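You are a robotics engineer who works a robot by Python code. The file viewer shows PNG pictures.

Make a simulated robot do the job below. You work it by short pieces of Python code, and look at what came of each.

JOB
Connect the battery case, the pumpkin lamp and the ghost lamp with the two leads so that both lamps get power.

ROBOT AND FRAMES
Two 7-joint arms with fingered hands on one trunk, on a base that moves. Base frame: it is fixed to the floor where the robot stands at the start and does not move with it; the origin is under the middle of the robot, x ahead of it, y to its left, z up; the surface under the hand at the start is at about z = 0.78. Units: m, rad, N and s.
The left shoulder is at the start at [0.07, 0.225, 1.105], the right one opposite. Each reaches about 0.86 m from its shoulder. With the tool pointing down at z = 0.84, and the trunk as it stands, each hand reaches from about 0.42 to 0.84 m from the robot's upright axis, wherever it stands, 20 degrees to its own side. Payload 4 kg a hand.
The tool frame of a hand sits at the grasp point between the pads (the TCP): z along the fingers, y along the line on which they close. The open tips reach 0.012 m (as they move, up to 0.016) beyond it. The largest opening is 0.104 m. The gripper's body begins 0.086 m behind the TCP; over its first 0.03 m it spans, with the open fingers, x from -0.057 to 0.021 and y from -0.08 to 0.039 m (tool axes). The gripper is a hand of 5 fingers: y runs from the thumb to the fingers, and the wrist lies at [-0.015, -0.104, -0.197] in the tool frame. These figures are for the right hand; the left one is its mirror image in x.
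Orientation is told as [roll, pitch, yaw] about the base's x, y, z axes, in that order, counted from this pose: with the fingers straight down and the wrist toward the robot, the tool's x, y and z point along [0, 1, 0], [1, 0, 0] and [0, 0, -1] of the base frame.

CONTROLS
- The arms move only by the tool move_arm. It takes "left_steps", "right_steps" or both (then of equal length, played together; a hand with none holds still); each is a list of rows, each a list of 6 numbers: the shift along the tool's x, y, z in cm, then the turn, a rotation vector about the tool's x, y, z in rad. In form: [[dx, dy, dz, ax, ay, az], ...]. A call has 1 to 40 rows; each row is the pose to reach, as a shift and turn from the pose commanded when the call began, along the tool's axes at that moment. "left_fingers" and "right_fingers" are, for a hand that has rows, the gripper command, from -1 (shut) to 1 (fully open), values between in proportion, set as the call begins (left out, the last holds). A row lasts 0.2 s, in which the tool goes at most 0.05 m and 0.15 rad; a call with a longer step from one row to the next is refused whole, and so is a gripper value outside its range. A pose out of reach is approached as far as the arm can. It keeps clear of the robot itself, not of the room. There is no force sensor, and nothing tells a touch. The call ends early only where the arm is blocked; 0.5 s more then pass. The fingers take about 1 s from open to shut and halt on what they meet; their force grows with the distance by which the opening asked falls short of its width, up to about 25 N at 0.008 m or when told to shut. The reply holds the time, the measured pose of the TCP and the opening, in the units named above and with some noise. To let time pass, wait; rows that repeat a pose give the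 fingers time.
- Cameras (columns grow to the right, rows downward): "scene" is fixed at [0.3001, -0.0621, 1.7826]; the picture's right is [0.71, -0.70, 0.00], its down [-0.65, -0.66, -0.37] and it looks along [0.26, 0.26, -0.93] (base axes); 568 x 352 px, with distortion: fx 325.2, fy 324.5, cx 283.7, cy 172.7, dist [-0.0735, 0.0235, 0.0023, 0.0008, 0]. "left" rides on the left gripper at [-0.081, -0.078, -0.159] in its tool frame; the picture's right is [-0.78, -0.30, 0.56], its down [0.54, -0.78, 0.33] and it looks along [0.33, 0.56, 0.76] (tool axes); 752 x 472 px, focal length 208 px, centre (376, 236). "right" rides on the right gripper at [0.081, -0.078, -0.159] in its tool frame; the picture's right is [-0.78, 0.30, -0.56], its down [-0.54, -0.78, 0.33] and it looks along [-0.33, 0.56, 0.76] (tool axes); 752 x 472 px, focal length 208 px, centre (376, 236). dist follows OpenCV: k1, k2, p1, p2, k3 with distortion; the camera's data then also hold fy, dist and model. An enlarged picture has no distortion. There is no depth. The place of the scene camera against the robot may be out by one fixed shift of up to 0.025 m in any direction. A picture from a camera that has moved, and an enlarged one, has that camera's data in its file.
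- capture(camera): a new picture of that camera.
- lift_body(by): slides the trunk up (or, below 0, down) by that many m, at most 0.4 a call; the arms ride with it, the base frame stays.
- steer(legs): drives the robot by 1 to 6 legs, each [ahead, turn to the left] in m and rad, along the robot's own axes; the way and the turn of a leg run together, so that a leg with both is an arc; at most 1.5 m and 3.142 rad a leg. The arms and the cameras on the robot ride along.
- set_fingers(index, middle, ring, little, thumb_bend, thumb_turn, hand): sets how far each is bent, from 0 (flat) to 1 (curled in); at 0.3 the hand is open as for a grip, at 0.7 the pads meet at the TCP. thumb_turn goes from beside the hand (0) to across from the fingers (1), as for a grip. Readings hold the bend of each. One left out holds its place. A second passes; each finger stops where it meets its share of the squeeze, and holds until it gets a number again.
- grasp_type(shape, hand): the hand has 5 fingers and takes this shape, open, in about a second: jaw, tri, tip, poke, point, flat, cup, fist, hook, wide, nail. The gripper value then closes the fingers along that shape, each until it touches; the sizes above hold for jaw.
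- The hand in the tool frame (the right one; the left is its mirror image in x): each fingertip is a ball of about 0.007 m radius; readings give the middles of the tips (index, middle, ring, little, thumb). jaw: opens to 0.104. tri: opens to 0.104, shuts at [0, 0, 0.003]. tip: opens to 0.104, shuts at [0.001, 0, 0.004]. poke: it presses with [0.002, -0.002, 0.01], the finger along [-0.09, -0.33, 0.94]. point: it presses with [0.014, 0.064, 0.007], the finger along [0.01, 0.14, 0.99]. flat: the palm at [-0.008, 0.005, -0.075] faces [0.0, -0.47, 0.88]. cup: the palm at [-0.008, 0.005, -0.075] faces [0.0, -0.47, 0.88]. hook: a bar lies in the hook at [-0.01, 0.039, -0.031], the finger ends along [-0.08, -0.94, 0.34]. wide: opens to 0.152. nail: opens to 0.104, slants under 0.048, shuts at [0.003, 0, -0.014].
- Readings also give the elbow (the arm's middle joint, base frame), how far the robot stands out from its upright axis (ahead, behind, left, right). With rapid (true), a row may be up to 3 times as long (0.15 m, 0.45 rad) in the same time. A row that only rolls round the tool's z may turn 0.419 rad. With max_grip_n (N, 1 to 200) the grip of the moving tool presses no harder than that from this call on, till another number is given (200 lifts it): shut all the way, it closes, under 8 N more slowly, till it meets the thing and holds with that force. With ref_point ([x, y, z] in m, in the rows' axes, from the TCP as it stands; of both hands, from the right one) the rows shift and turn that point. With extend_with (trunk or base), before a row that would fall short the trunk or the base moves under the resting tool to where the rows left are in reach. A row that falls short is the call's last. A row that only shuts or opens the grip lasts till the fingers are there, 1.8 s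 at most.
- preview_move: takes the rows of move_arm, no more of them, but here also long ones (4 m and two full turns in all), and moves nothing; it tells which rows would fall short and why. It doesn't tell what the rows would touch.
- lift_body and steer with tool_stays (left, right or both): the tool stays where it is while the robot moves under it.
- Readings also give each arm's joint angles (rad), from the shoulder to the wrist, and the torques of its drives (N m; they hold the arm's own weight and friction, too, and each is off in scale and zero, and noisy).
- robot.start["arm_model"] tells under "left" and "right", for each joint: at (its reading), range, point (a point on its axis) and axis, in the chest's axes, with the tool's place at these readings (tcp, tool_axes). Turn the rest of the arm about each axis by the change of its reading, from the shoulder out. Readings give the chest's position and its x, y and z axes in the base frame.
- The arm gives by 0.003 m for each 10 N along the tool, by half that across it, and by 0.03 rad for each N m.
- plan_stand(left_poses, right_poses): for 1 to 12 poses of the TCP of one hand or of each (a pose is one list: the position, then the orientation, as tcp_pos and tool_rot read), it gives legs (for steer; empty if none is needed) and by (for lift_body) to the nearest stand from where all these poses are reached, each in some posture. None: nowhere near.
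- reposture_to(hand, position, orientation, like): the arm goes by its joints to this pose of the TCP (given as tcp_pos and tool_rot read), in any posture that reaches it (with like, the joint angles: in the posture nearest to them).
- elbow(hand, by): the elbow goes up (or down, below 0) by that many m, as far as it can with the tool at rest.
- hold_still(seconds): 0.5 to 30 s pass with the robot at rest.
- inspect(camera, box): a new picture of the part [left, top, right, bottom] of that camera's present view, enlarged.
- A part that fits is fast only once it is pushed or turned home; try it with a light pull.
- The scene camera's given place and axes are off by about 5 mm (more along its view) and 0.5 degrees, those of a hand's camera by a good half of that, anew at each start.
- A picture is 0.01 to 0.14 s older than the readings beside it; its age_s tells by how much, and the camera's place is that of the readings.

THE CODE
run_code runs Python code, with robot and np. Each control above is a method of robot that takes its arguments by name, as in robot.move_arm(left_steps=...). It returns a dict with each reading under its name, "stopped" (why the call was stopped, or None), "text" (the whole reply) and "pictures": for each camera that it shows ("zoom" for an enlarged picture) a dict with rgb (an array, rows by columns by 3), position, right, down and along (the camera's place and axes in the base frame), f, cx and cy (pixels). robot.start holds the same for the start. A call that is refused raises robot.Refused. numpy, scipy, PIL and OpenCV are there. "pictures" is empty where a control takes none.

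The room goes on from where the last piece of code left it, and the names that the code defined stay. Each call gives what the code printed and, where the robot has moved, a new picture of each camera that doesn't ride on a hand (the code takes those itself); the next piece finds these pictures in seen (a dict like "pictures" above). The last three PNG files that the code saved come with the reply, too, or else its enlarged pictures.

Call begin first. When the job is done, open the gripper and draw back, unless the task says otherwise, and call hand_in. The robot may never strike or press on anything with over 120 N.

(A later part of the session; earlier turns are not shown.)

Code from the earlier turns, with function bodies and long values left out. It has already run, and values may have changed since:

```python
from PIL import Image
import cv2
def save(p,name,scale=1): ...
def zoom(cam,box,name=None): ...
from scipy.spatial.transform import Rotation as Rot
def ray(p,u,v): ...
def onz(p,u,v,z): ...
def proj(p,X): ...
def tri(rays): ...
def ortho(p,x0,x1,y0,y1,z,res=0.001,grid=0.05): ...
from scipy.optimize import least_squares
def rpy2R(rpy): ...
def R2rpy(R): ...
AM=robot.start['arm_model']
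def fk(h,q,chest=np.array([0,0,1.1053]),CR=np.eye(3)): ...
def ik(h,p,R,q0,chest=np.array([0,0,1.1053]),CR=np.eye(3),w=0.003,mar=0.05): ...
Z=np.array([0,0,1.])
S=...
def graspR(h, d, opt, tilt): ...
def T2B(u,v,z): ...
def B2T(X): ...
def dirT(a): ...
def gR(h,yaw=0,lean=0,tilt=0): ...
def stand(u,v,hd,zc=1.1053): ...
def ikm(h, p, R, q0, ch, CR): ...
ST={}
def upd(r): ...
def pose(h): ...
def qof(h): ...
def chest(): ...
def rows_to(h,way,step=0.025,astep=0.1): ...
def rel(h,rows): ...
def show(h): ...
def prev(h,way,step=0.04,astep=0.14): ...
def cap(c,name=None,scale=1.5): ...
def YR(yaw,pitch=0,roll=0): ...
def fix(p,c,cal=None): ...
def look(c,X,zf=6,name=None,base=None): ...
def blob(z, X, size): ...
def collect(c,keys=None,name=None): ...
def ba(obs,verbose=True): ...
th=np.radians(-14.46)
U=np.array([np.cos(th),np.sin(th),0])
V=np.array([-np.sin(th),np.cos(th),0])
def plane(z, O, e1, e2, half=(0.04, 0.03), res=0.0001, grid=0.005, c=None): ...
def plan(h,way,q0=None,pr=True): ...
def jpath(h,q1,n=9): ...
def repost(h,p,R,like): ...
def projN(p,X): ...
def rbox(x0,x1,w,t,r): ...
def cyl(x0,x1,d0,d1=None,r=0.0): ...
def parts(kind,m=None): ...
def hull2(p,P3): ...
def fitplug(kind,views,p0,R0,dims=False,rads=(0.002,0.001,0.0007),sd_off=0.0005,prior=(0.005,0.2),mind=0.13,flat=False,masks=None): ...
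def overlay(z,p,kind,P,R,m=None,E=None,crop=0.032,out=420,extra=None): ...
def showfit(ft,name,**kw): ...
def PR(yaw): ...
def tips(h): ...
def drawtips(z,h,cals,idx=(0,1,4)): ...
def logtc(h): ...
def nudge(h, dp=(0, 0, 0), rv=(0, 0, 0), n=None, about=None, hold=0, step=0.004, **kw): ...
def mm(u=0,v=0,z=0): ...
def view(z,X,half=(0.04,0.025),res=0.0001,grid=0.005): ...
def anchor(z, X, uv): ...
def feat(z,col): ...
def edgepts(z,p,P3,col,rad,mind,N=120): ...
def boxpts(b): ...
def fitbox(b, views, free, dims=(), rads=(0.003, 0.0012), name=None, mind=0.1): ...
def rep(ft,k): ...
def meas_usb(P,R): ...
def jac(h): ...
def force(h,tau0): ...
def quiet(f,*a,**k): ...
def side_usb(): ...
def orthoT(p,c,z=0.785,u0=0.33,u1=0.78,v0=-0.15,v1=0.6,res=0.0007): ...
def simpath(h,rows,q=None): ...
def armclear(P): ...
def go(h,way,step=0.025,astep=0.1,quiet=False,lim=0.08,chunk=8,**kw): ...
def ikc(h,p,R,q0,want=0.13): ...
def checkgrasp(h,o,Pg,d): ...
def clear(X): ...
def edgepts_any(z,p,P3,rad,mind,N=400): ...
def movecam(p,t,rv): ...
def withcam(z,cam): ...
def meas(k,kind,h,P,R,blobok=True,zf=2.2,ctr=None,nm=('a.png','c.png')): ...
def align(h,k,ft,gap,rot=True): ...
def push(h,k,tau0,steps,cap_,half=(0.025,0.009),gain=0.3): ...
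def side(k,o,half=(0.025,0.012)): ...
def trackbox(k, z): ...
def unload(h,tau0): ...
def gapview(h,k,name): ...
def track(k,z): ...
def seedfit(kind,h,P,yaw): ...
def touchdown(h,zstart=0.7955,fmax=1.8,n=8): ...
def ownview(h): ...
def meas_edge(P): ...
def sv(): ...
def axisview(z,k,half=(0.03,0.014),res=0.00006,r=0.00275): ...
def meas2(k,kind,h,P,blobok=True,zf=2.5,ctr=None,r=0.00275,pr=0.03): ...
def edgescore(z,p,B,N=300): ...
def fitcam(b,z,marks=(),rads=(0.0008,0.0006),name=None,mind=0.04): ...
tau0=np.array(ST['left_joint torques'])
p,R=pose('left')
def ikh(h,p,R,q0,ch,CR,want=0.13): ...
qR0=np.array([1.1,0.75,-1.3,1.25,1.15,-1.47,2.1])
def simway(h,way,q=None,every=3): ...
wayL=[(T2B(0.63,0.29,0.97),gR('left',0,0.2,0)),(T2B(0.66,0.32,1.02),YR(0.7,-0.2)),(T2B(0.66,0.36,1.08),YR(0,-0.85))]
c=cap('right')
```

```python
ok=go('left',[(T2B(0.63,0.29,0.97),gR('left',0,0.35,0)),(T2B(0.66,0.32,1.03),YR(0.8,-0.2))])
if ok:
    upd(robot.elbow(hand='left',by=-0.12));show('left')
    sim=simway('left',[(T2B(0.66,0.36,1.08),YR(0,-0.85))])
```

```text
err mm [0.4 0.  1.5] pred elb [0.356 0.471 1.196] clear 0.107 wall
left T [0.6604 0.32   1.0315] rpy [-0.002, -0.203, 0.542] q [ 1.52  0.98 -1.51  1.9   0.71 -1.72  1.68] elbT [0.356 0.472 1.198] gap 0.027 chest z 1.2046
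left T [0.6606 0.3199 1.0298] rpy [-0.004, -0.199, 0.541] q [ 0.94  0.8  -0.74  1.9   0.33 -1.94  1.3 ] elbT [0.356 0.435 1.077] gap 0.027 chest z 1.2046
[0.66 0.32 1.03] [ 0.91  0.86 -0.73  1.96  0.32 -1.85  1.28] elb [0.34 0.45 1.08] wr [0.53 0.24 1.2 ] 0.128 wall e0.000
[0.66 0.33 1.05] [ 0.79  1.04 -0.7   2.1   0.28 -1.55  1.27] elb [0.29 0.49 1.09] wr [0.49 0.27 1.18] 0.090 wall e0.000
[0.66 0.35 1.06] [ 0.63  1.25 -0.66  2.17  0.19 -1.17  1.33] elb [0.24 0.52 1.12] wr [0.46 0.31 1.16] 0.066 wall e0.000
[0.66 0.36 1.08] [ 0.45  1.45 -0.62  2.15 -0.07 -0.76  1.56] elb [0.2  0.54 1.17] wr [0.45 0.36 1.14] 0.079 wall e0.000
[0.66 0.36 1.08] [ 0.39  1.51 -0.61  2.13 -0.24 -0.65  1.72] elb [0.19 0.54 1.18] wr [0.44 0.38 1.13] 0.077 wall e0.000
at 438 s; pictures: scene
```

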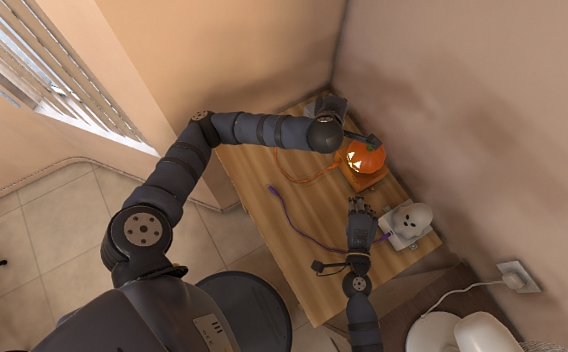

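```python
def elbz(h): return B2T(np.array(ST[h+'_elbow']))
for p_,R_ in [(T2B(0.67,0.32,1.04),YR(0.7,-0.45)),(T2B(0.68,0.33,1.05),YR(0.45,-0.7)),(T2B(0.68,0.33,1.06),YR(0.1,-0.85))]:
    ok=go('left',[(p_,R_)],quiet=True,lim=0.095)
    if not ok: break
    e=elbz('left')
    if e[2]>0.97: upd(robot.elbow(hand='left',by=float(max(-0.1,0.95-e[2]))))
    show('left')
```

```text
left T [0.6696 0.3201 1.0413] rpy [0.0, -0.453, 0.449] q [ 0.61  0.5  -0.34  2.   -0.26 -1.78  0.86] elbT [0.334 0.362 0.975] gap 0.027 chest z 1.2042
left T [0.6801 0.3299 1.0496] rpy [0.003, -0.696, 0.201] q [ 0.38  0.57 -0.22  2.11 -0.27 -1.35  0.79] elbT [0.272 0.387 0.954] gap 0.027 chest z 1.2054
left T [0.6792 0.3296 1.0605] rpy [0.002, -0.853, -0.159] q [ 0.15  0.66  0.03  2.12  0.07 -0.82  0.59] elbT [0.213 0.419 0.954] gap 0.027 chest z 1.2046
at 444 s; pictures: scene
```

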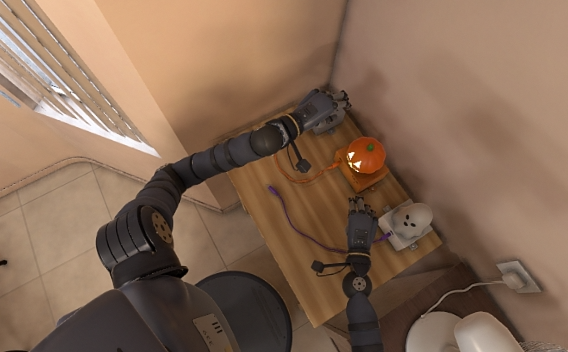

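```python
c=cap('left');Image.fromarray(orthoT(c,'left')).save('a.png')
Pp=T2B(0.463,0.309,0.787)+0.015*dirT(1.83)
print([look(h,Pp,6) is not None for h in('left','right')])
def simturn(dh,n=10):
    ch,CR=chest();out={}
    for h in('left','right'):
        q=qof(h);p,R=fk(h,q,ch,CR)[:2];rg=np.array(AM[h]['range'])
        for k in range(1,n+1):
            CRk=Rot.from_euler('z',dh*k/n).as_matrix()@CR
            for it in range(6):
                pp,RR,P=fk(h,q,ch,CRk);e=np.r_[p-pp,0.3*Rot.from_matrix(R@RR.T).as_rotvec()];J=np.zeros((6,7))
                for i in range(7):
                    dq=q.copy();dq[i]+=1e-4;p2,R2,_=fk(h,dq,ch,CRk);J[:,i]=np.r_[p2-pp,0.3*Rot.from_matrix(R2@RR.T).as_rotvec()]/1e-4
                q=q+J.T@np.linalg.solve(J@J.T+1e-5*np.eye(6),e)
            P=fk(h,q,ch,CRk)[2]
            if k%2==0: print(h,k,q.round(2),'m%.2f'%np.minimum(q-rg[:,0],rg[:,1]-q).min(),'elb',B2T(P[3]).round(2),'%.3f %s'%armclear(P))
simturn(0.49)
```

```text
[False, True]
left 2 [ 0.3   0.59 -0.13  2.05  0.06 -0.81  0.56] m0.46 elb [0.21 0.41 0.95] 0.177 wall
left 4 [ 0.42  0.51 -0.26  1.98  0.05 -0.8   0.53] m0.54 elb [0.21 0.41 0.95] 0.185 wall
left 6 [ 0.51  0.42 -0.37  1.89  0.05 -0.78  0.5 ] m0.62 elb [0.21 0.4  0.95] 0.194 wall
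left 8 [ 0.59  0.32 -0.47  1.8   0.05 -0.75  0.47] m0.71 elb [0.2  0.39 0.95] 0.204 wall
left 10 [ 0.66  0.23 -0.55  1.71  0.06 -0.71  0.45] m0.63 elb [0.2  0.38 0.96] 0.211 wall
right 2 [ 0.76  0.44 -1.33  1.63 -0.76 -0.28  1.64] m0.84 elb [ 0.37 -0.34  0.99] 0.087 fan
right 4 [ 0.71  0.55 -1.28  1.72 -0.78 -0.34  1.65] m0.80 elb [ 0.38 -0.34  0.99] 0.074 fan
right 6 [ 0.65  0.67 -1.22  1.8  -0.81 -0.39  1.68] m0.72 elb [ 0.4  -0.35  0.99] 0.062 fan
right 8 [ 0.56  0.78 -1.15  1.87 -0.85 -0.44  1.73] m0.64 elb [ 0.41 -0.35  1.  ] 0.051 fan
right 10 [ 0.47  0.89 -1.09  1.94 -0.91 -0.49  1.8 ] m0.58 elb [ 0.43 -0.35  1.01] 0.040 fan
at 444 s; pictures: a.png
```

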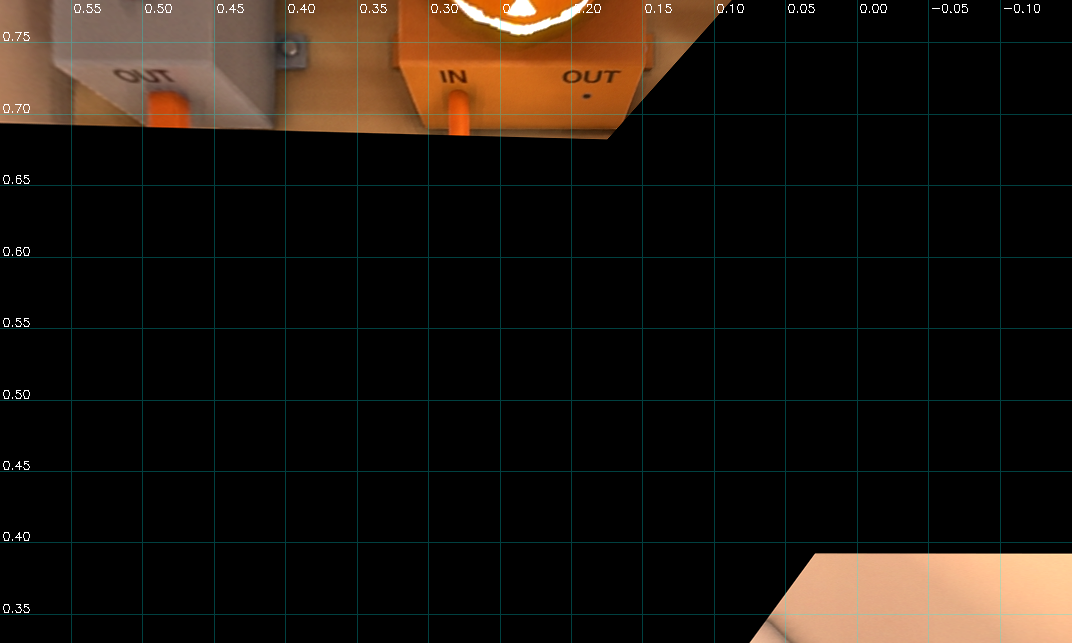

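```python
wayR=[(T2B(0.56,0.13,0.92),YR(0.6,-0.5)),(T2B(0.52,0.12,0.90),YR(0.26,0))]
sim=simway('right',wayR)
def simturn2(h,q,dh,n=10):
    ch,CR=chest();p,R=fk(h,q,ch,CR)[:2];rg=np.array(AM[h]['range'])
    for k in range(1,n+1):
        CRk=Rot.from_euler('z',dh*k/n).as_matrix()@CR
        for it in range(6):
            pp,RR,P=fk(h,q,ch,CRk);e=np.r_[p-pp,0.3*Rot.from_matrix(R@RR.T).as_rotvec()];J=np.zeros((6,7))
            for i in range(7):
                dq=q.copy();dq[i]+=1e-4;p2,R2,_=fk(h,dq,ch,CRk);J[:,i]=np.r_[p2-pp,0.3*Rot.from_matrix(R2@RR.T).as_rotvec()]/1e-4
            q=q+J.T@np.linalg.solve(J@J.T+1e-5*np.eye(6),e)
        P=fk(h,q,ch,CRk)[2]
        if k%2==0: print(h,k,q.round(2),'m%.2f'%np.minimum(q-rg[:,0],rg[:,1]-q).min(),'elb',B2T(P[3]).round(2),'%.3f %s'%armclear(P))
simturn2('right',sim[-1][0],0.49)
```

```text
[0.61 0.12 0.9 ] [ 0.96  0.34 -1.56  1.64 -0.56 -0.45  1.61] elb [ 0.38 -0.33  1.02] wr [ 0.48 -0.04  0.96] 0.084 fan e0.000
[0.57 0.13 0.91] [ 1.15  0.26 -1.71  1.84 -0.1  -0.92  1.45] elb [ 0.41 -0.31  1.07] wr [ 0.43 -0.    1.02] 0.056 fan e0.000
[0.55 0.13 0.91] [ 1.2   0.16 -1.67  1.87  0.19 -1.21  1.4 ] elb [ 0.43 -0.28  1.08] wr [0.41 0.03 1.06] 0.059 fan e0.000
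[0.53 0.12 0.91] [ 1.21  0.08 -1.61  1.81  0.43 -1.41  1.4 ] elb [ 0.43 -0.25  1.09] wr [0.41 0.06 1.09] 0.079 fan e0.000
[0.52 0.12 0.9 ] [ 1.2   0.02 -1.57  1.74  0.57 -1.52  1.4 ] elb [ 0.43 -0.23  1.09] wr [0.42 0.08 1.1 ] 0.096 fan e0.000
right 2 [ 1.2   0.13 -1.55  1.82  0.56 -1.56  1.45] m0.45 elb [ 0.45 -0.23  1.09] 0.091 fan
right 4 [ 1.19  0.24 -1.54  1.91  0.56 -1.6   1.51] m0.40 elb [ 0.48 -0.23  1.08] 0.090 fan
right 6 [ 1.18  0.35 -1.53  1.99  0.55 -1.64  1.56] m0.36 elb [ 0.5  -0.22  1.08] 0.070 fan
right 8 [ 1.17  0.47 -1.51  2.07  0.55 -1.68  1.61] m0.33 elb [ 0.51 -0.22  1.09] 0.051 fan
right 10 [ 1.15  0.58 -1.5   2.15  0.54 -1.71  1.67] m0.30 elb [ 0.53 -0.21  1.09] 0.033 fan
at 444 s; pictures: none, as the robot has not moved
```

```python
upd(robot.elbow(hand='right',by=-0.02));show('right')
nudge('right',mm(-10,0,15),step=0.01)
r=upd(robot.steer(legs=[[0,0.25]],tool_stays='left'));print(r['stopped'],ST['robot x, y, heading']);show('left');show('right')
print(armclear(fk('right',qof('right'),*chest())[2]))
```

```text
right T [0.6193 0.1242 0.8924] rpy [0.004, -0.845, 0.65] q [ 0.73  0.31 -1.27  1.54 -0.55 -0.18  1.34] elbT [ 0.337 -0.323  0.971] gap 0.0194 chest z 1.2043
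None [0.0596, -0.0201, -0.052]
left T [0.6783 0.3316 1.0584] rpy [0.002, -0.853, -0.152] q [ 0.47  0.44 -0.32  1.93  0.05 -0.79  0.49] elbT [0.208 0.394 0.942] gap 0.027 chest z 1.2043
right T [0.5603 0.257  0.9078] rpy [0.007, -0.848, 0.897] q [ 0.77  0.34 -1.31  1.62 -0.48 -0.25  1.32] elbT [ 0.415 -0.251  0.981] gap 0.0194 chest z 1.2043
(np.float64(0.08754876783577559), 'fan')
at 449 s; pictures: scene
```

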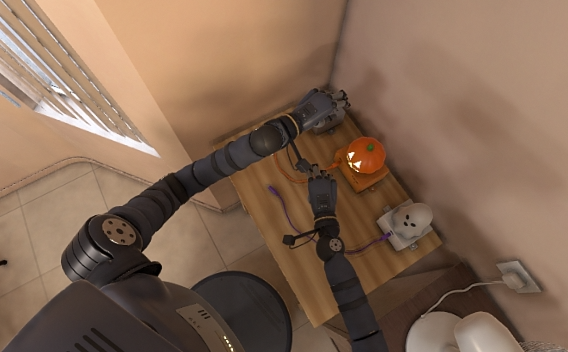

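```python
ok=go('left',[(T2B(0.66,0.43,1.12),YR(0,-0.85))],lim=0.1)
if ok:
    r=upd(robot.steer(legs=[[0,0.24]],tool_stays='left'));print(r['stopped'],ST['robot x, y, heading']);show('left');show('right')
    print(armclear(fk('right',qof('right'),*chest())[2]),armclear(fk('left',qof('left'),*chest())[2]))
    sim=simway('right',[(T2B(0.49,0.31,0.90),YR(0.8,-0.45)),(T2B(0.463,0.309,0.85),gR('right',1.83))])
```

```text
err mm [ 0.1 -0.4 -1.3] pred elb [0.173 0.495 1.025] clear 0.103 wall
left T [0.6601 0.4296 1.1187] rpy [-0.003, -0.848, -0.249] q [ 0.57  0.83 -0.27  1.85  0.61 -0.65  0.36] elbT [0.173 0.494 1.025] gap 0.027 chest z 1.2043
None [0.0614, -0.0191, 0.194]
left T [0.6593 0.4316 1.1194] rpy [-0.003, -0.848, -0.249] q [ 0.85  0.52 -0.55  1.64  0.64 -0.62  0.22] elbT [0.171 0.471 1.025] gap 0.027 chest z 1.2043
right T [0.4829 0.3675 0.9093] rpy [0.005, -0.845, 1.139] q [ 0.76  0.33 -1.3   1.62 -0.47 -0.25  1.3 ] elbT [ 0.464 -0.161  0.98 ] gap 0.0194 chest z 1.2043
(np.float64(0.10862175839452556), 'fan') (np.float64(0.11811440173057675), 'wall')
[0.48 0.36 0.91] [ 0.8   0.35 -1.36  1.68 -0.41 -0.4   1.3 ] elb [ 0.47 -0.16  0.99] wr [0.45 0.15 0.97] 0.100 fan e0.000
[0.49 0.34 0.9 ] [ 0.85  0.34 -1.42  1.81 -0.24 -0.8   1.25] elb [ 0.48 -0.15  1.  ] wr [0.41 0.15 1.  ] 0.097 fan e0.000
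[0.49 0.32 0.9 ] [ 0.85  0.27 -1.4   1.86 -0.14 -1.16  1.22] elb [ 0.48 -0.13  0.99] wr [0.38 0.16 1.02] 0.113 fan e0.000
[0.48 0.31 0.89] [ 0.83  0.15 -1.35  1.79 -0.05 -1.45  1.25] elb [ 0.46 -0.09  0.99] wr [0.36 0.2  1.04] 0.129 cab e0.000
[0.47 0.31 0.86] [ 0.8   0.01 -1.27  1.65  0.03 -1.66  1.32] elb [ 0.43 -0.05  0.98] wr [0.36 0.24 1.05] 0.142 cab e0.000
[0.46 0.31 0.85] [ 0.79 -0.08 -1.21  1.52  0.07 -1.76  1.37] elb [ 0.42 -0.03  0.98] wr [0.37 0.27 1.05] 0.157 cab e0.000
at 453 s; pictures: scene
```

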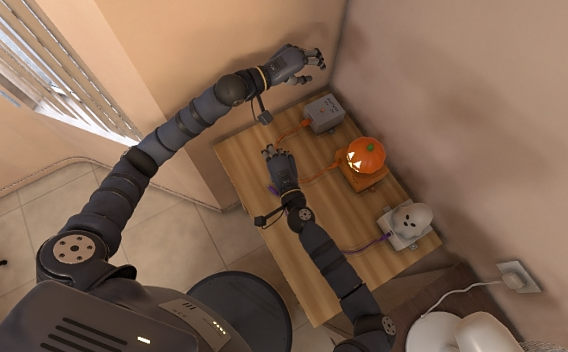

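```python
ok=go('right',[(T2B(0.49,0.31,0.90),YR(0.8,-0.45)),(T2B(0.463,0.309,0.84),gR('right',1.83))],right_fingers=-0.45)
print(ST['right_shape'],ST['right_finger_gap'])
c=cap('right','a.png')
z=look('right',T2B(0.463,0.309,0.787),4)
Image.fromarray(plane(z,T2B(0.463,0.309,0.787),-V,U,(0.045,0.035),0.0001)).save('b.png')
```

```text
err mm [-0.1 -0.5 -0.2] pred elb [ 0.415 -0.033  0.975] clear 0.096 fan
right T [0.4629 0.3085 0.8398] rpy [-0.004, -0.003, -0.001] q [ 0.82 -0.07 -1.28  1.5   0.12 -1.74  1.44] elbT [ 0.429 -0.037  0.987] gap 0.0288 chest z 1.2038
tri 0.0288
at 457 s; pictures: scene, a.png, b.png
```

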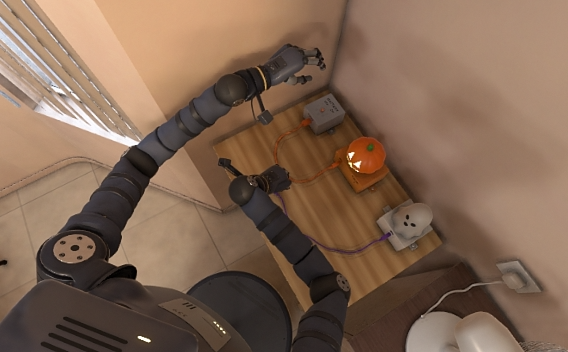

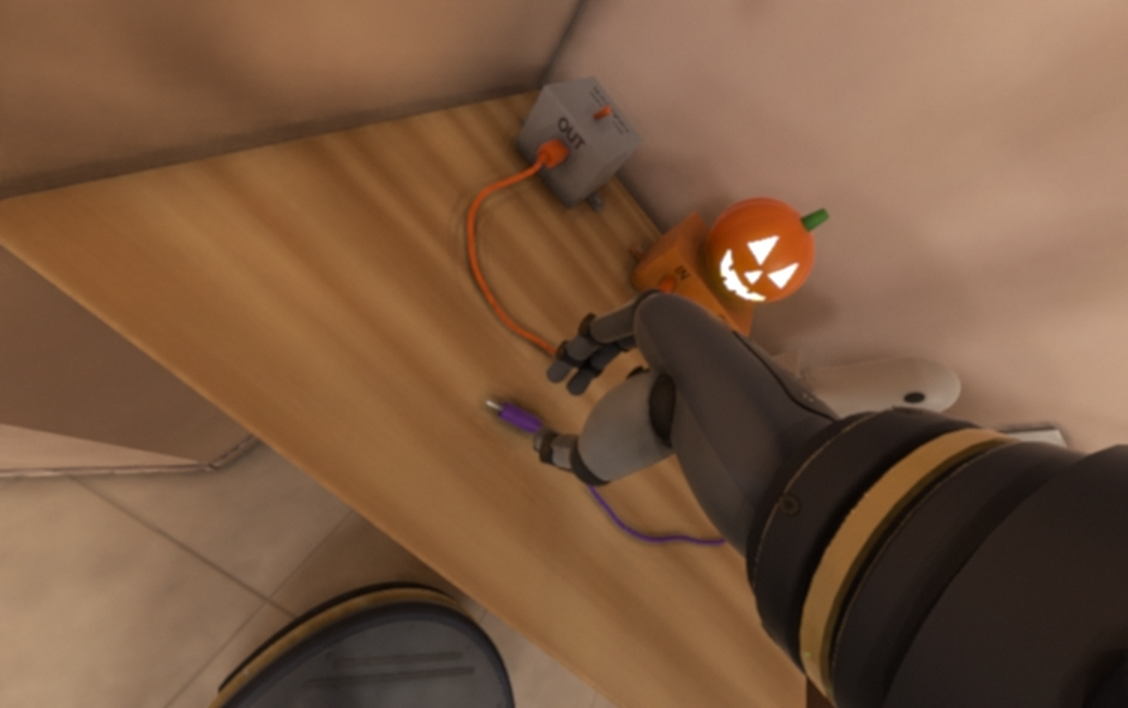

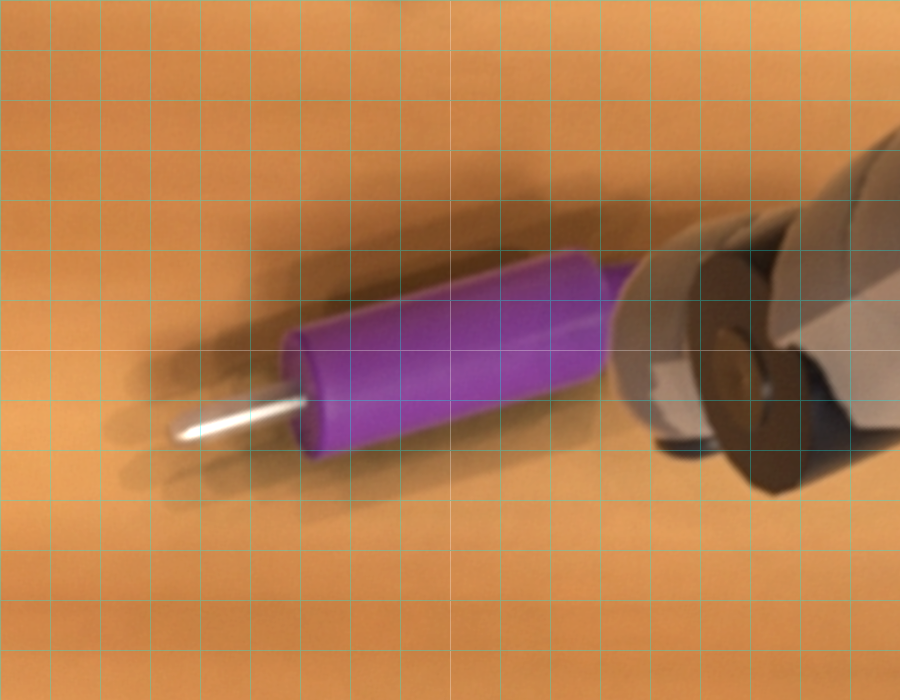

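```python
yaw=1.846;d=dirT(yaw);Rg=gR('right',yaw)
Pf=T2B(0.4586,0.3237,0.787);Pg=Pf-0.018*d+0.0015*Rg[:,1];Pg[2]=0.803
ok=go('right',[(Pg,Rg)],step=0.012)
z=look('right',Pf-0.015*d,6)
f=fitplug('jack',[z],Pf,PR(yaw),flat=True,rads=(0.003,0.002,0.0008),prior=(0.003,0.2),sd_off=0.001);showfit(f,'c.png',out=560)
p,R=pose('right');print('front in tool',R.T@(f['P']-p));print(np.array(ST['right_fingertips']))
Image.fromarray(plane(z,Pf-0.018*d,-np.cross(Z,d),d,(0.04,0.035))).save('b.png')
```

```text
err mm [ 1.1 -1.6 -0.1] pred elb [ 0.421 -0.041  0.975] clear 0.148 cab
right T [0.4661 0.3051 0.8029] rpy [-0.002, 0.004, 0.019] q [ 0.87 -0.03 -1.41  1.45  0.2  -1.62  1.54] elbT [ 0.439 -0.04   0.995] gap 0.0288 chest z 1.2036
front T [0.4551 0.3254 0.7909] yaw 1.855 pitch(up) -0.000 roll -0.000 off [-0.01 -0.18] {'L': 0.03, 'w': 0.012, 'l': 0.013, 'tw': 0.0035}
front in tool [ 0.0224 -0.0051  0.012 ]
[[ 0.0097  0.0207  0.0034]
 [-0.0089  0.0205  0.0044]
 [-0.0253 -0.0071 -0.0546]
 [-0.0354 -0.0079 -0.0617]
 [ 0.0007 -0.0224  0.0024]]
at 458 s; pictures: scene, c.png, b.png
```

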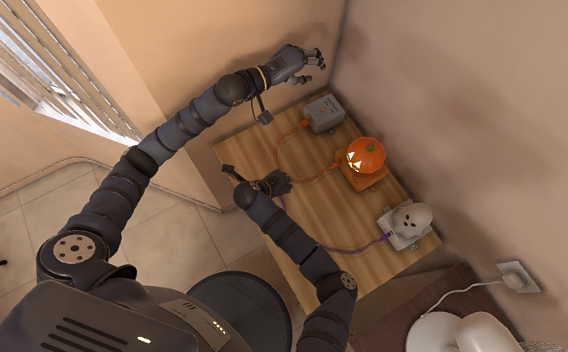

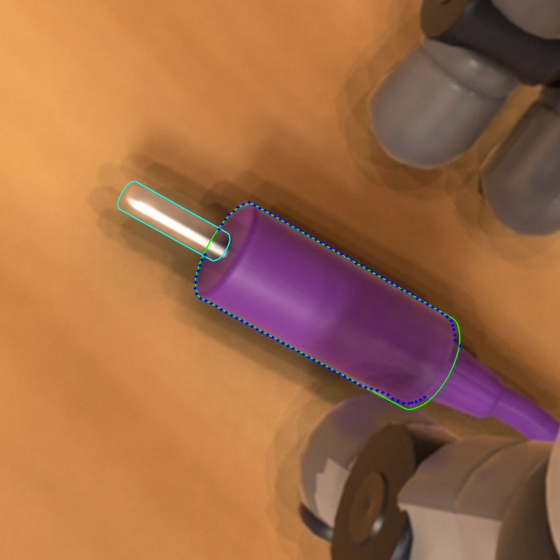

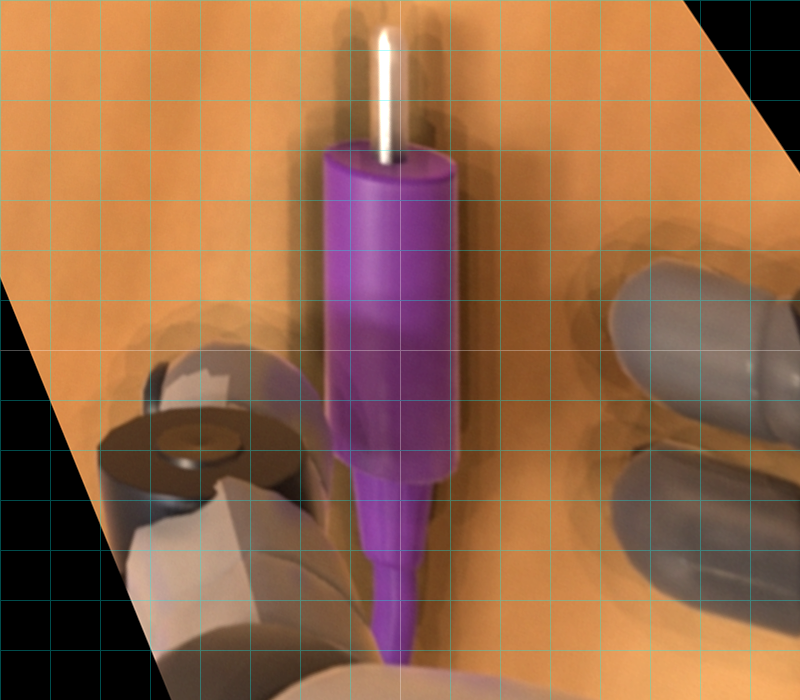

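```python
nudge('right',0.002*d-0.001*Rg[:,1],hold=1)
touchdown('right')
p,R=pose('right')
z=look('right',Pf-0.015*d,5);O=Pf-0.018*d;O[2]=0.788
im=np.ascontiguousarray(plane(z,O,-np.cross(Z,d),d,(0.04,0.035)))
for t in tips('right')[[0,1,4]]:
    cv2.circle(im,(int(400+(t-O)@(-np.cross(Z,d))/1e-4),int(350-(t-O)@d/1e-4)),70,(255,255,0),1)
Image.fromarray(im).save('b.png');show('right');print([B2T(t) for t in tips('right')[[0,1,4]]])
```

```text
[-0.7 -0.8  1.2] 0.7964 | [-0.1 -0.2 -0. ] 0.7937 | [-0.2 -0.4  1. ] 0.792 | [ 0.  -0.1  0.2] 0.7931 | [-0.6 -1.3 -1.2] 0.7921 | [-0.5 -0.9 -4. ] 0.7924 | 
right T [0.4639 0.3079 0.7924] rpy [0.002, 0.003, 0.02] q [ 0.9  -0.03 -1.48  1.42  0.25 -1.59  1.6 ] elbT [ 0.444 -0.035  1.002] gap 0.0269 chest z 1.2051
[array([0.4818, 0.3206, 0.7887]), array([0.486 , 0.3048, 0.7879]), array([0.4436, 0.3021, 0.7892])]
at 463 s; pictures: scene, b.png
```

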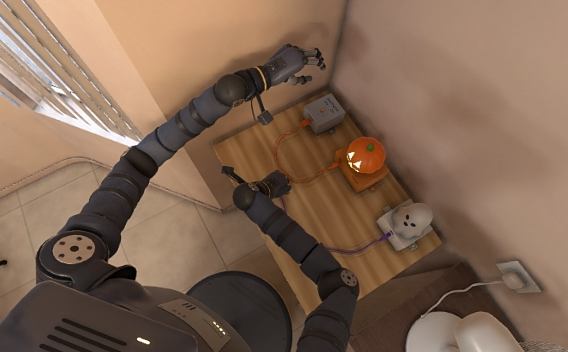

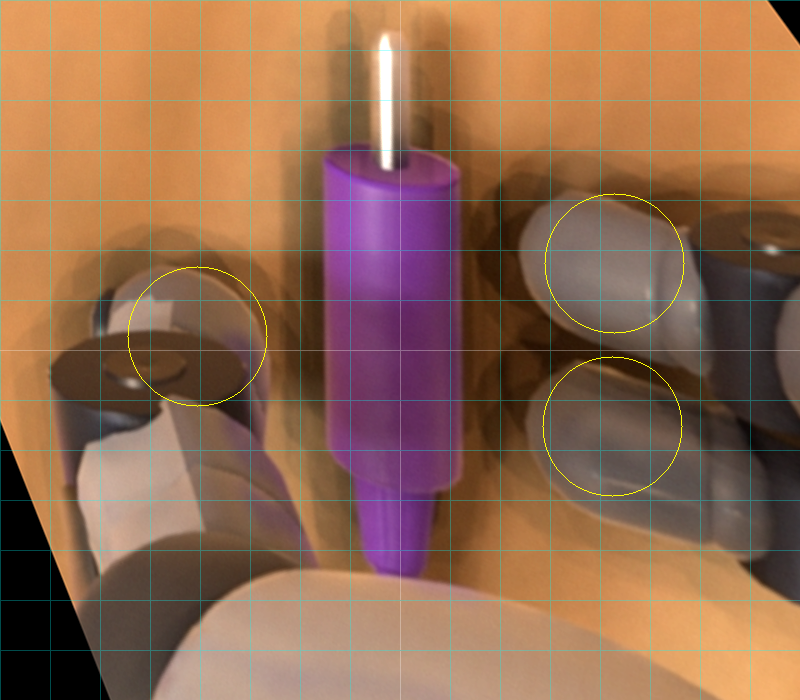

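```python
nudge('right',mm(0,0,0.4),hold=1)
nudge('right',(0,0,0),hold=6,right_fingers=-1,max_grip_n=5);print(ST['right_finger_gap'])
o0=ownview('right')
nudge('right',mm(0,0,12),step=0.004,hold=1);print(ST['right_finger_gap'])
o1=ownview('right')
Image.fromarray(np.concatenate([o0,o1],1)).save('a.png');print(np.array(ST['right_fingertips']))
```

```text
0.0068
0.0057
[[ 0.0088  0.0087  0.0051]
 [-0.0083  0.0096  0.0041]
 [-0.0251 -0.0048 -0.064 ]
 [-0.0362 -0.0056 -0.0694]
 [ 0.001  -0.0131  0.0027]]
at 467 s; pictures: scene, a.png
```

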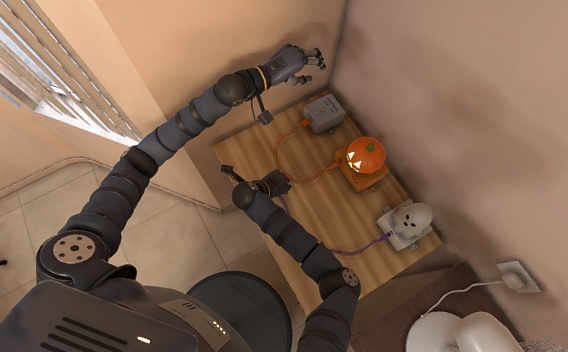

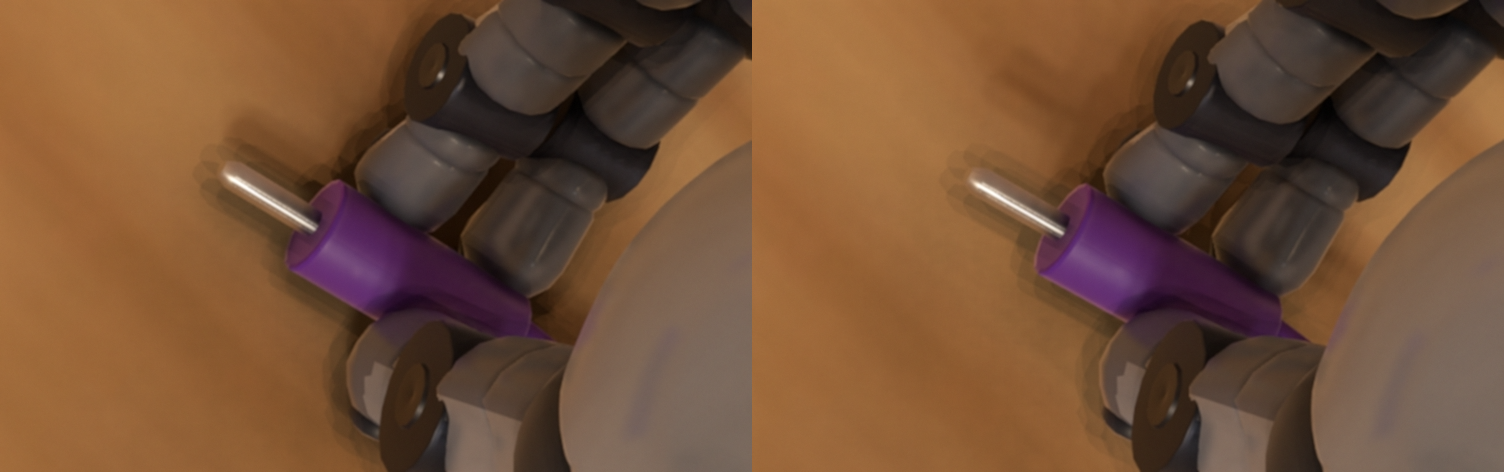

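```python
wayR=[(T2B(0.47,0.30,0.84),gR('right',1.8)),(T2B(0.53,0.25,0.85),gR('right',1.0,-0.1)),(T2B(0.58,0.20,0.855),gR('right',0.4,-0.35)),(T2B(0.62,0.17,0.86),gR('right',0,-0.6))]
sim=simway('right',wayR,every=2)
```

```text
[0.47 0.3  0.82] [ 0.93 -0.02 -1.44  1.49  0.28 -1.66  1.59] elb [ 0.45 -0.04  1.01] wr [0.37 0.26 1.02] 0.179 cab e0.000
[0.48 0.29 0.84] [ 0.95 -0.02 -1.39  1.51  0.29 -1.76  1.64] elb [ 0.46 -0.04  1.02] wr [0.38 0.26 1.04] 0.184 cab e0.000
[0.49 0.28 0.84] [ 0.93 -0.03 -1.34  1.47  0.29 -1.84  1.73] elb [ 0.45 -0.03  1.01] wr [0.39 0.27 1.04] 0.183 cab e0.000
[0.5  0.27 0.85] [ 0.92 -0.04 -1.28  1.42  0.3  -1.91  1.82] elb [ 0.45 -0.03  1.01] wr [0.41 0.28 1.05] 0.184 cab e0.000
[0.52 0.26 0.85] [ 0.92 -0.05 -1.22  1.37  0.3  -1.98  1.92] elb [ 0.45 -0.03  1.01] wr [0.43 0.28 1.05] 0.185 cab e0.000
[0.53 0.25 0.85] [ 1.06 -0.02 -1.35  1.31  0.57 -1.97  2.17] elb [ 0.47 -0.03  1.05] wr [0.45 0.28 1.06] 0.196 fan e0.000
[0.54 0.24 0.85] [ 1.03  0.03 -1.27  1.31  0.6  -1.99  2.26] elb [ 0.48 -0.04  1.04] wr [0.48 0.27 1.06] 0.181 fan e0.000
[0.56 0.22 0.85] [ 1.02  0.07 -1.19  1.31  0.66 -1.99  2.37] elb [ 0.48 -0.06  1.04] wr [0.51 0.25 1.07] 0.166 fan e0.000
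[0.57 0.21 0.85] [ 1.01  0.12 -1.12  1.31  0.72 -1.99  2.48] elb [ 0.49 -0.07  1.04] wr [0.54 0.23 1.07] 0.150 fan e0.000
[0.59 0.19 0.86] [ 0.97  0.17 -1.03  1.33  0.74 -1.98  2.58] elb [ 0.49 -0.09  1.03] wr [0.57 0.21 1.08] 0.133 fan e0.000
[0.6  0.18 0.86] [ 0.92  0.23 -0.94  1.37  0.76 -1.94  2.68] elb [ 0.49 -0.11  1.02] wr [0.59 0.18 1.08] 0.116 fan e0.000
[0.62 0.17 0.86] [ 0.87  0.28 -0.84  1.41  0.79 -1.89  2.78] elb [ 0.49 -0.13  1.01] wr [0.6  0.14 1.08] 0.103 fan e0.000
[0.62 0.17 0.86] [ 0.87  0.28 -0.84  1.41  0.79 -1.89  2.78] elb [ 0.49 -0.13  1.01] wr [0.6  0.14 1.08] 0.103 fan e0.000
at 467 s; pictures: none, as the robot has not moved
```

```python
nudge('right',(0,0,0),hold=2,right_fingers=-1,max_grip_n=7)
ok=go('right',[(T2B(0.47,0.298,0.835),gR('right',1.8))],step=0.01)
upd(robot.elbow(hand='right',by=0.11));show('right')
sim=simway('right',wayR[1:],every=2)
Image.fromarray(np.concatenate([o1,ownview('right')],1)).save('a.png')
```

```text
err mm [-0.2 -0.7 -0.2] pred elb [ 0.457 -0.039  1.015] clear 0.177 cab
right T [0.4698 0.2973 0.8348] rpy [0.001, 0.004, -0.015] q [ 0.95  0.   -1.43  1.53  0.3  -1.7   1.6 ] elbT [ 0.459 -0.037  1.016] gap 0.0044 chest z 1.206
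right T [0.4701 0.2978 0.8349] rpy [0.001, 0.002, -0.015] q [ 1.33 -0.03 -1.85  1.53  0.71 -1.51  1.95] elbT [ 0.501 -0.012  1.12 ] gap 0.0033 chest z 1.2053
[0.48 0.29 0.84] [ 1.32 -0.03 -1.83  1.51  0.73 -1.55  1.99] elb [ 0.5  -0.01  1.12] wr [0.38 0.26 1.04] 0.197 fan e0.000
[0.49 0.28 0.84] [ 1.31 -0.02 -1.79  1.47  0.78 -1.62  2.08] elb [ 0.5  -0.01  1.12] wr [0.39 0.27 1.04] 0.196 fan e0.000
[0.5  0.27 0.84] [ 1.3  -0.01 -1.74  1.42  0.83 -1.7   2.17] elb [ 0.5  -0.02  1.11] wr [0.41 0.27 1.05] 0.195 fan e0.000
[0.52 0.26 0.85] [ 1.28 -0.01 -1.7   1.37  0.87 -1.76  2.26] elb [ 0.5  -0.02  1.11] wr [0.43 0.28 1.05] 0.193 fan e0.000
[0.53 0.25 0.85] [ 1.27 -0.   -1.65  1.31  0.91 -1.81  2.34] elb [ 0.5  -0.02  1.11] wr [0.45 0.28 1.06] 0.192 fan e0.000
[0.54 0.24 0.85] [ 1.25  0.06 -1.58  1.31  0.96 -1.82  2.44] elb [ 0.51 -0.04  1.1 ] wr [0.48 0.27 1.06] 0.172 fan e0.000
[0.56 0.22 0.85] [ 1.23  0.12 -1.51  1.31  1.   -1.83  2.54] elb [ 0.51 -0.06  1.1 ] wr [0.51 0.25 1.07] 0.152 fan e0.000
[0.57 0.21 0.85] [ 1.21  0.18 -1.44  1.31  1.04 -1.82  2.63] elb [ 0.52 -0.08  1.09] wr [0.54 0.23 1.07] 0.132 fan e0.000
[0.59 0.19 0.86] [ 1.18  0.25 -1.37  1.33  1.08 -1.8   2.73] elb [ 0.52 -0.1   1.09] wr [0.57 0.21 1.08] 0.108 fan e0.000
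[0.6  0.18 0.86] [ 1.14  0.33 -1.3   1.38  1.1  -1.74  2.84] elb [ 0.53 -0.13  1.08] wr [0.59 0.18 1.08] 0.082 fan e0.000
[0.62 0.17 0.86] [ 1.1   0.41 -1.23  1.42  1.12 -1.68  2.94] elb [ 0.53 -0.16  1.07] wr [0.6  0.14 1.08] 0.060 fan e0.000
[0.62 0.17 0.86] [ 1.1   0.41 -1.23  1.42  1.12 -1.68  2.94] elb [ 0.53 -0.16  1.07] wr [0.6  0.14 1.08] 0.060 fan e0.000
at 471 s; pictures: scene, a.png
```

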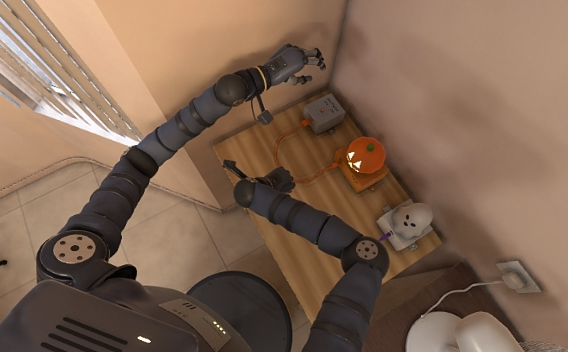

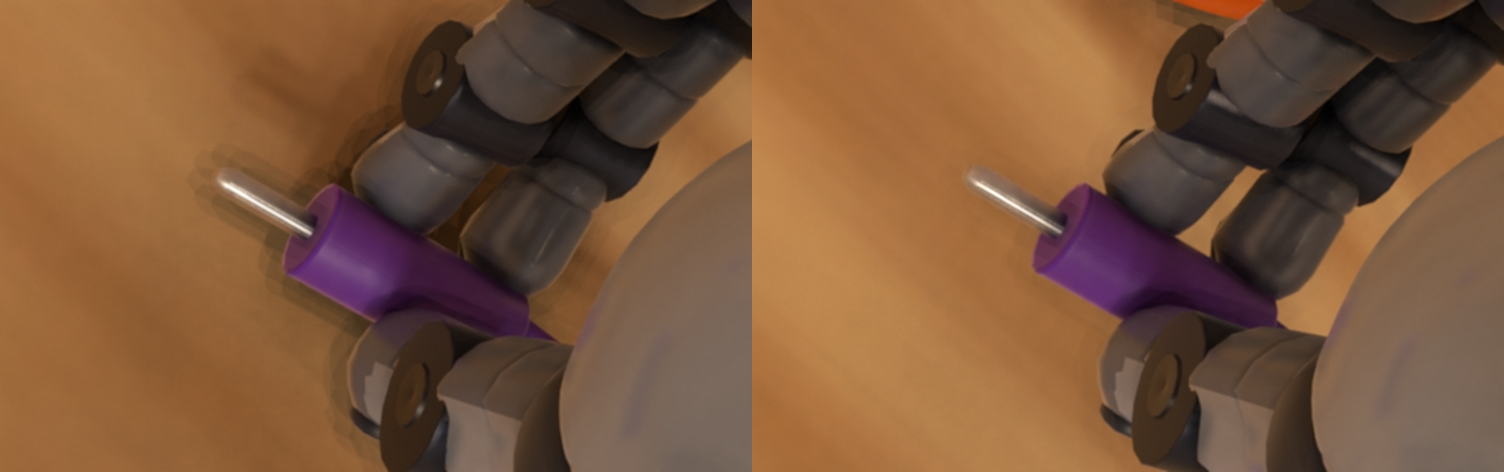

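```python
wayR=[(T2B(0.55,0.26,0.85),gR('right',1.1,-0.1)),(T2B(0.61,0.225,0.855),gR('right',0.45,-0.35)),(T2B(0.64,0.20,0.855),gR('right',0,-0.55))]
sim=simway('right',wayR,every=3)
ok=go('right',wayR[:2],step=0.02,astep=0.08,lim=0.1)
Image.fromarray(np.concatenate([o1,ownview('right')],1)).save('a.png')
```

```text
[0.48 0.29 0.84] [ 1.33 -0.02 -1.83  1.5   0.74 -1.54  1.98] elb [ 0.5  -0.01  1.12] wr [0.38 0.26 1.04] 0.196 fan e0.000
[0.51 0.28 0.84] [ 1.31 -0.01 -1.76  1.41  0.81 -1.63  2.09] elb [ 0.5  -0.02  1.12] wr [0.41 0.27 1.04] 0.193 fan e0.000
[0.54 0.26 0.85] [ 1.3  -0.   -1.69  1.3   0.88 -1.71  2.19] elb [ 0.5  -0.02  1.12] wr [0.45 0.28 1.05] 0.192 fan e0.000
[0.57 0.25 0.85] [ 1.28  0.03 -1.6   1.21  0.95 -1.74  2.3 ] elb [ 0.51 -0.03  1.11] wr [0.5  0.28 1.06] 0.181 fan e0.000
[0.59 0.24 0.85] [ 1.26  0.08 -1.5   1.14  1.02 -1.75  2.43] elb [ 0.51 -0.05  1.11] wr [0.55 0.26 1.07] 0.164 fan e0.000
[0.62 0.22 0.86] [ 1.23  0.15 -1.4   1.11  1.08 -1.74  2.59] elb [ 0.52 -0.07  1.1 ] wr [0.59 0.23 1.08] 0.142 fan e0.000
[0.63 0.2  0.86] [ 1.18  0.24 -1.31  1.16  1.11 -1.69  2.8 ] elb [ 0.52 -0.1   1.09] wr [0.62 0.2  1.08] 0.111 fan e0.000
[0.64 0.2  0.86] [ 1.17  0.27 -1.28  1.18  1.12 -1.67  2.87] elb [ 0.52 -0.11  1.08] wr [0.62 0.19 1.08] 0.101 fan e0.000
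err mm [ 0.3 -0.3  0.4] pred elb [ 0.515 -0.056  1.102] clear 0.152 fan
right T [0.6103 0.2247 0.8554] rpy [0.005, 0.351, -1.37] q [ 1.23  0.12 -1.41  1.1   1.04 -1.76  2.52] elbT [ 0.513 -0.06   1.098] gap 0.0031 chest z 1.2069
at 476 s; pictures: scene, a.png
```

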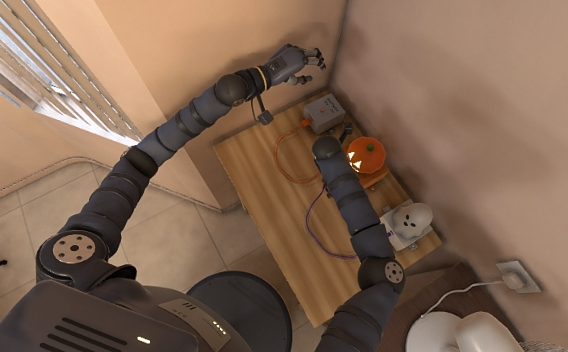

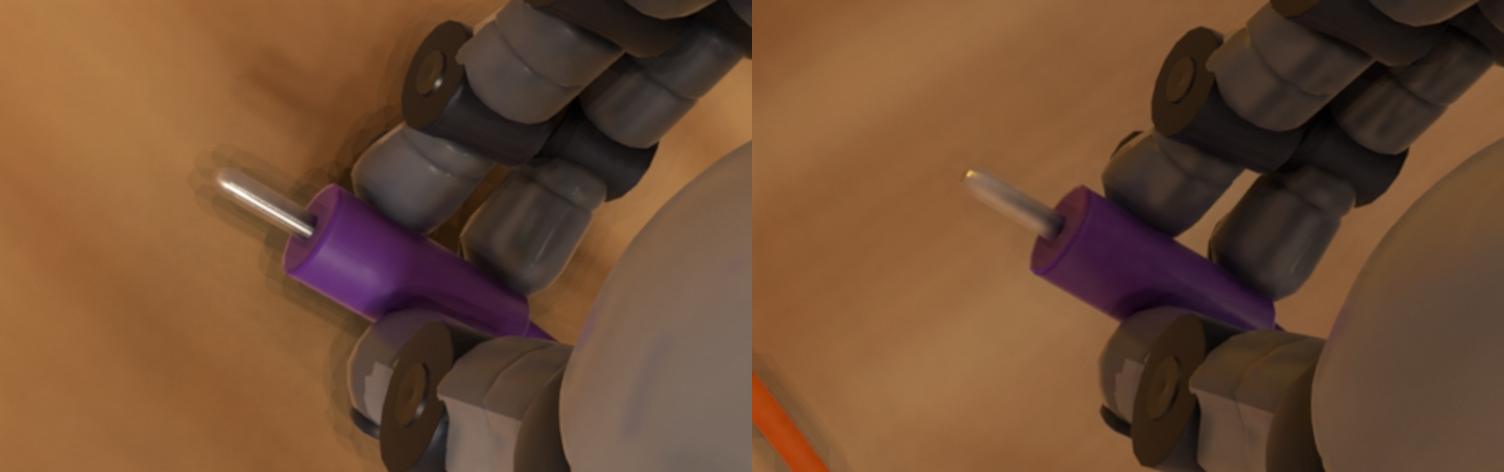

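```python
upd(robot.elbow(hand='right',by=-0.04))
ok=go('right',[(T2B(0.648,0.19,0.865),gR('right',0,-0.6))],step=0.02,astep=0.08,lim=0.095)
upd(robot.elbow(hand='left',by=-0.07));show('left')
wayL=[(T2B(0.66,0.38,1.0),YR(-0.25,-0.85)),(T2B(0.655,0.365,0.905),YR(-0.5,-0.85))]
sim=simway('left',wayL,every=2)
Image.fromarray(np.concatenate([o1,ownview('right')],1)).save('a.png')
```

```text
err mm [-1.1 -1.2  1.1] pred elb [ 0.504 -0.113  1.038] clear 0.106 fan
right T [0.6469 0.1888 0.8661] rpy [-0.005, 0.601, -1.822] q [ 1.02  0.27 -1.    1.25  0.92 -1.78  2.78] elbT [ 0.509 -0.119  1.05 ] gap 0.0033 chest z 1.2045
left T [0.6596 0.4314 1.1189] rpy [-0.005, -0.848, -0.249] q [ 0.71  0.11 -0.06  1.64  0.62 -0.9  -0.32] elbT [0.22  0.359 0.97 ] gap 0.027 chest z 1.2039
[0.66 0.42 1.1 ] [ 0.68  0.12 -0.08  1.62  0.7  -0.87 -0.37] elb [0.21 0.36 0.96] wr [0.44 0.45 1.15] 0.131 wall e0.000
[0.66 0.41 1.06] [ 0.62  0.14 -0.11  1.58  0.86 -0.8  -0.51] elb [0.2  0.36 0.95] wr [0.45 0.45 1.11] 0.130 wall e0.000
[0.66 0.39 1.02] [ 0.58  0.16 -0.14  1.52  1.03 -0.75 -0.68] elb [0.18 0.36 0.94] wr [0.45 0.45 1.07] 0.130 wall e0.000
[0.66 0.38 0.98] [ 0.56  0.18 -0.17  1.4   1.28 -0.75 -0.93] elb [0.17 0.36 0.94] wr [0.46 0.46 1.03] 0.121 wall e0.000
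[0.66 0.37 0.93] [ 0.57  0.17 -0.15  1.22  1.52 -0.84 -1.24] elb [0.18 0.36 0.94] wr [0.47 0.47 0.98] 0.104 wall e0.000
[0.65 0.36 0.9 ] [ 0.59  0.15 -0.14  1.11  1.6  -0.91 -1.38] elb [0.19 0.36 0.94] wr [0.47 0.48 0.96] 0.096 wall e0.000
at 480 s; pictures: scene, a.png
```

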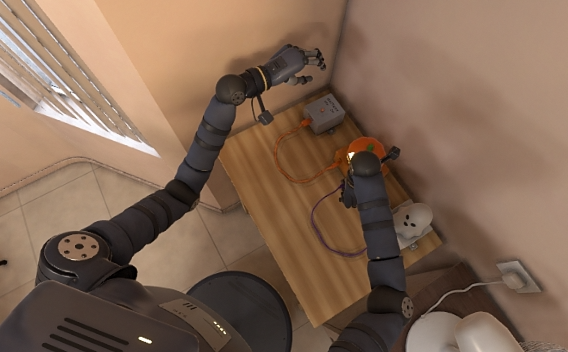

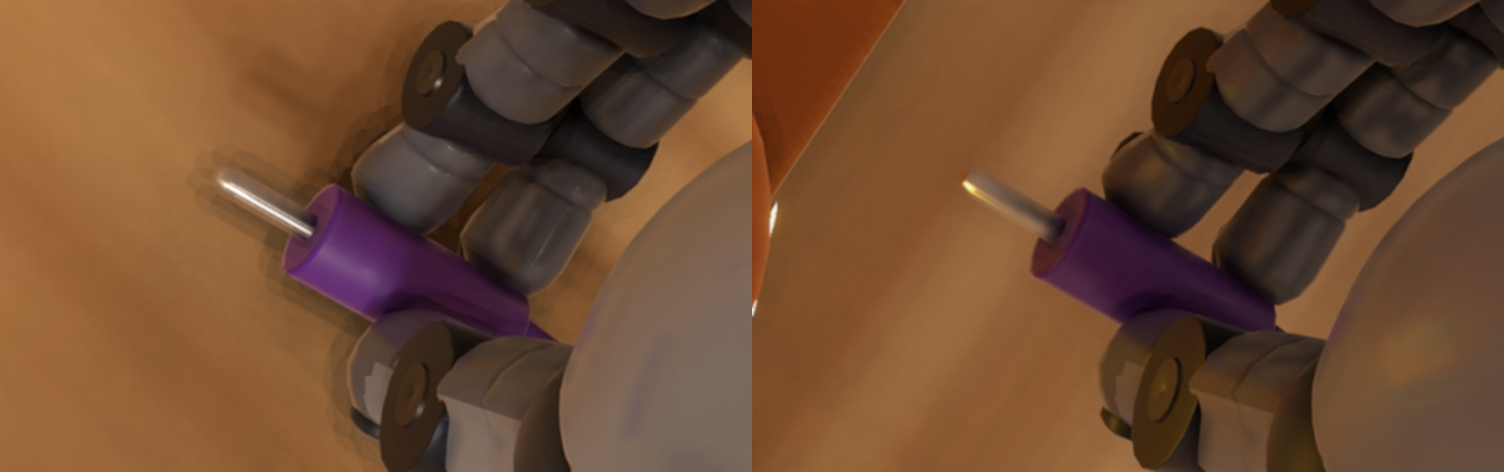

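```python
Re2=gR('right',0,-0.65,0.0);ez2=Re2[:,2];ey2=Re2[:,1]
Ce2=T2B(0.709,0.1614,0.8538)
pt=Ce2-0.012*ez2-Re2@np.array([0.004,-0.003,0.008])
print(B2T(pt))
ok=go('right',[(T2B(0.66,B2T(pt)[1],pt[2]),Re2)],step=0.03,lim=0.085,right_fingers=-1,max_grip_n=4)
ok2=go('left',wayL,step=0.045,lim=0.09)
Image.fromarray(np.concatenate([o1,ownview('right')],1)).save('a.png')
cap('left','b.png')
sim=simway('right',[(pt,Re2)])
```

```text
[0.705  0.1469 0.8679]
!! not moved: predicted clearance (np.float64(0.06355545169529368), 'fan') elbow [array([ 0.51, -0.14,  1.04])]
err mm [-0.8  0.6 -0.3] pred elb [0.185 0.362 0.944] clear 0.096 wall
left T [0.6542 0.3656 0.9047] rpy [0.002, -0.85, -0.751] q [ 0.59  0.21 -0.24  1.11  1.7  -0.85 -1.39] elbT [0.179 0.375 0.947] gap 0.027 chest z 1.2058
[0.67 0.17 0.87] [ 1.03  0.31 -0.98  1.22  0.93 -1.76  2.72] elb [ 0.51 -0.13  1.05] wr [0.65 0.15 1.09] 0.087 fan e0.000
[0.7  0.15 0.87] [ 1.04  0.36 -0.95  1.15  0.96 -1.7   2.61] elb [ 0.52 -0.15  1.06] wr [0.69 0.11 1.09] 0.069 fan e0.000
at 481 s; pictures: scene, a.png, b.png
```

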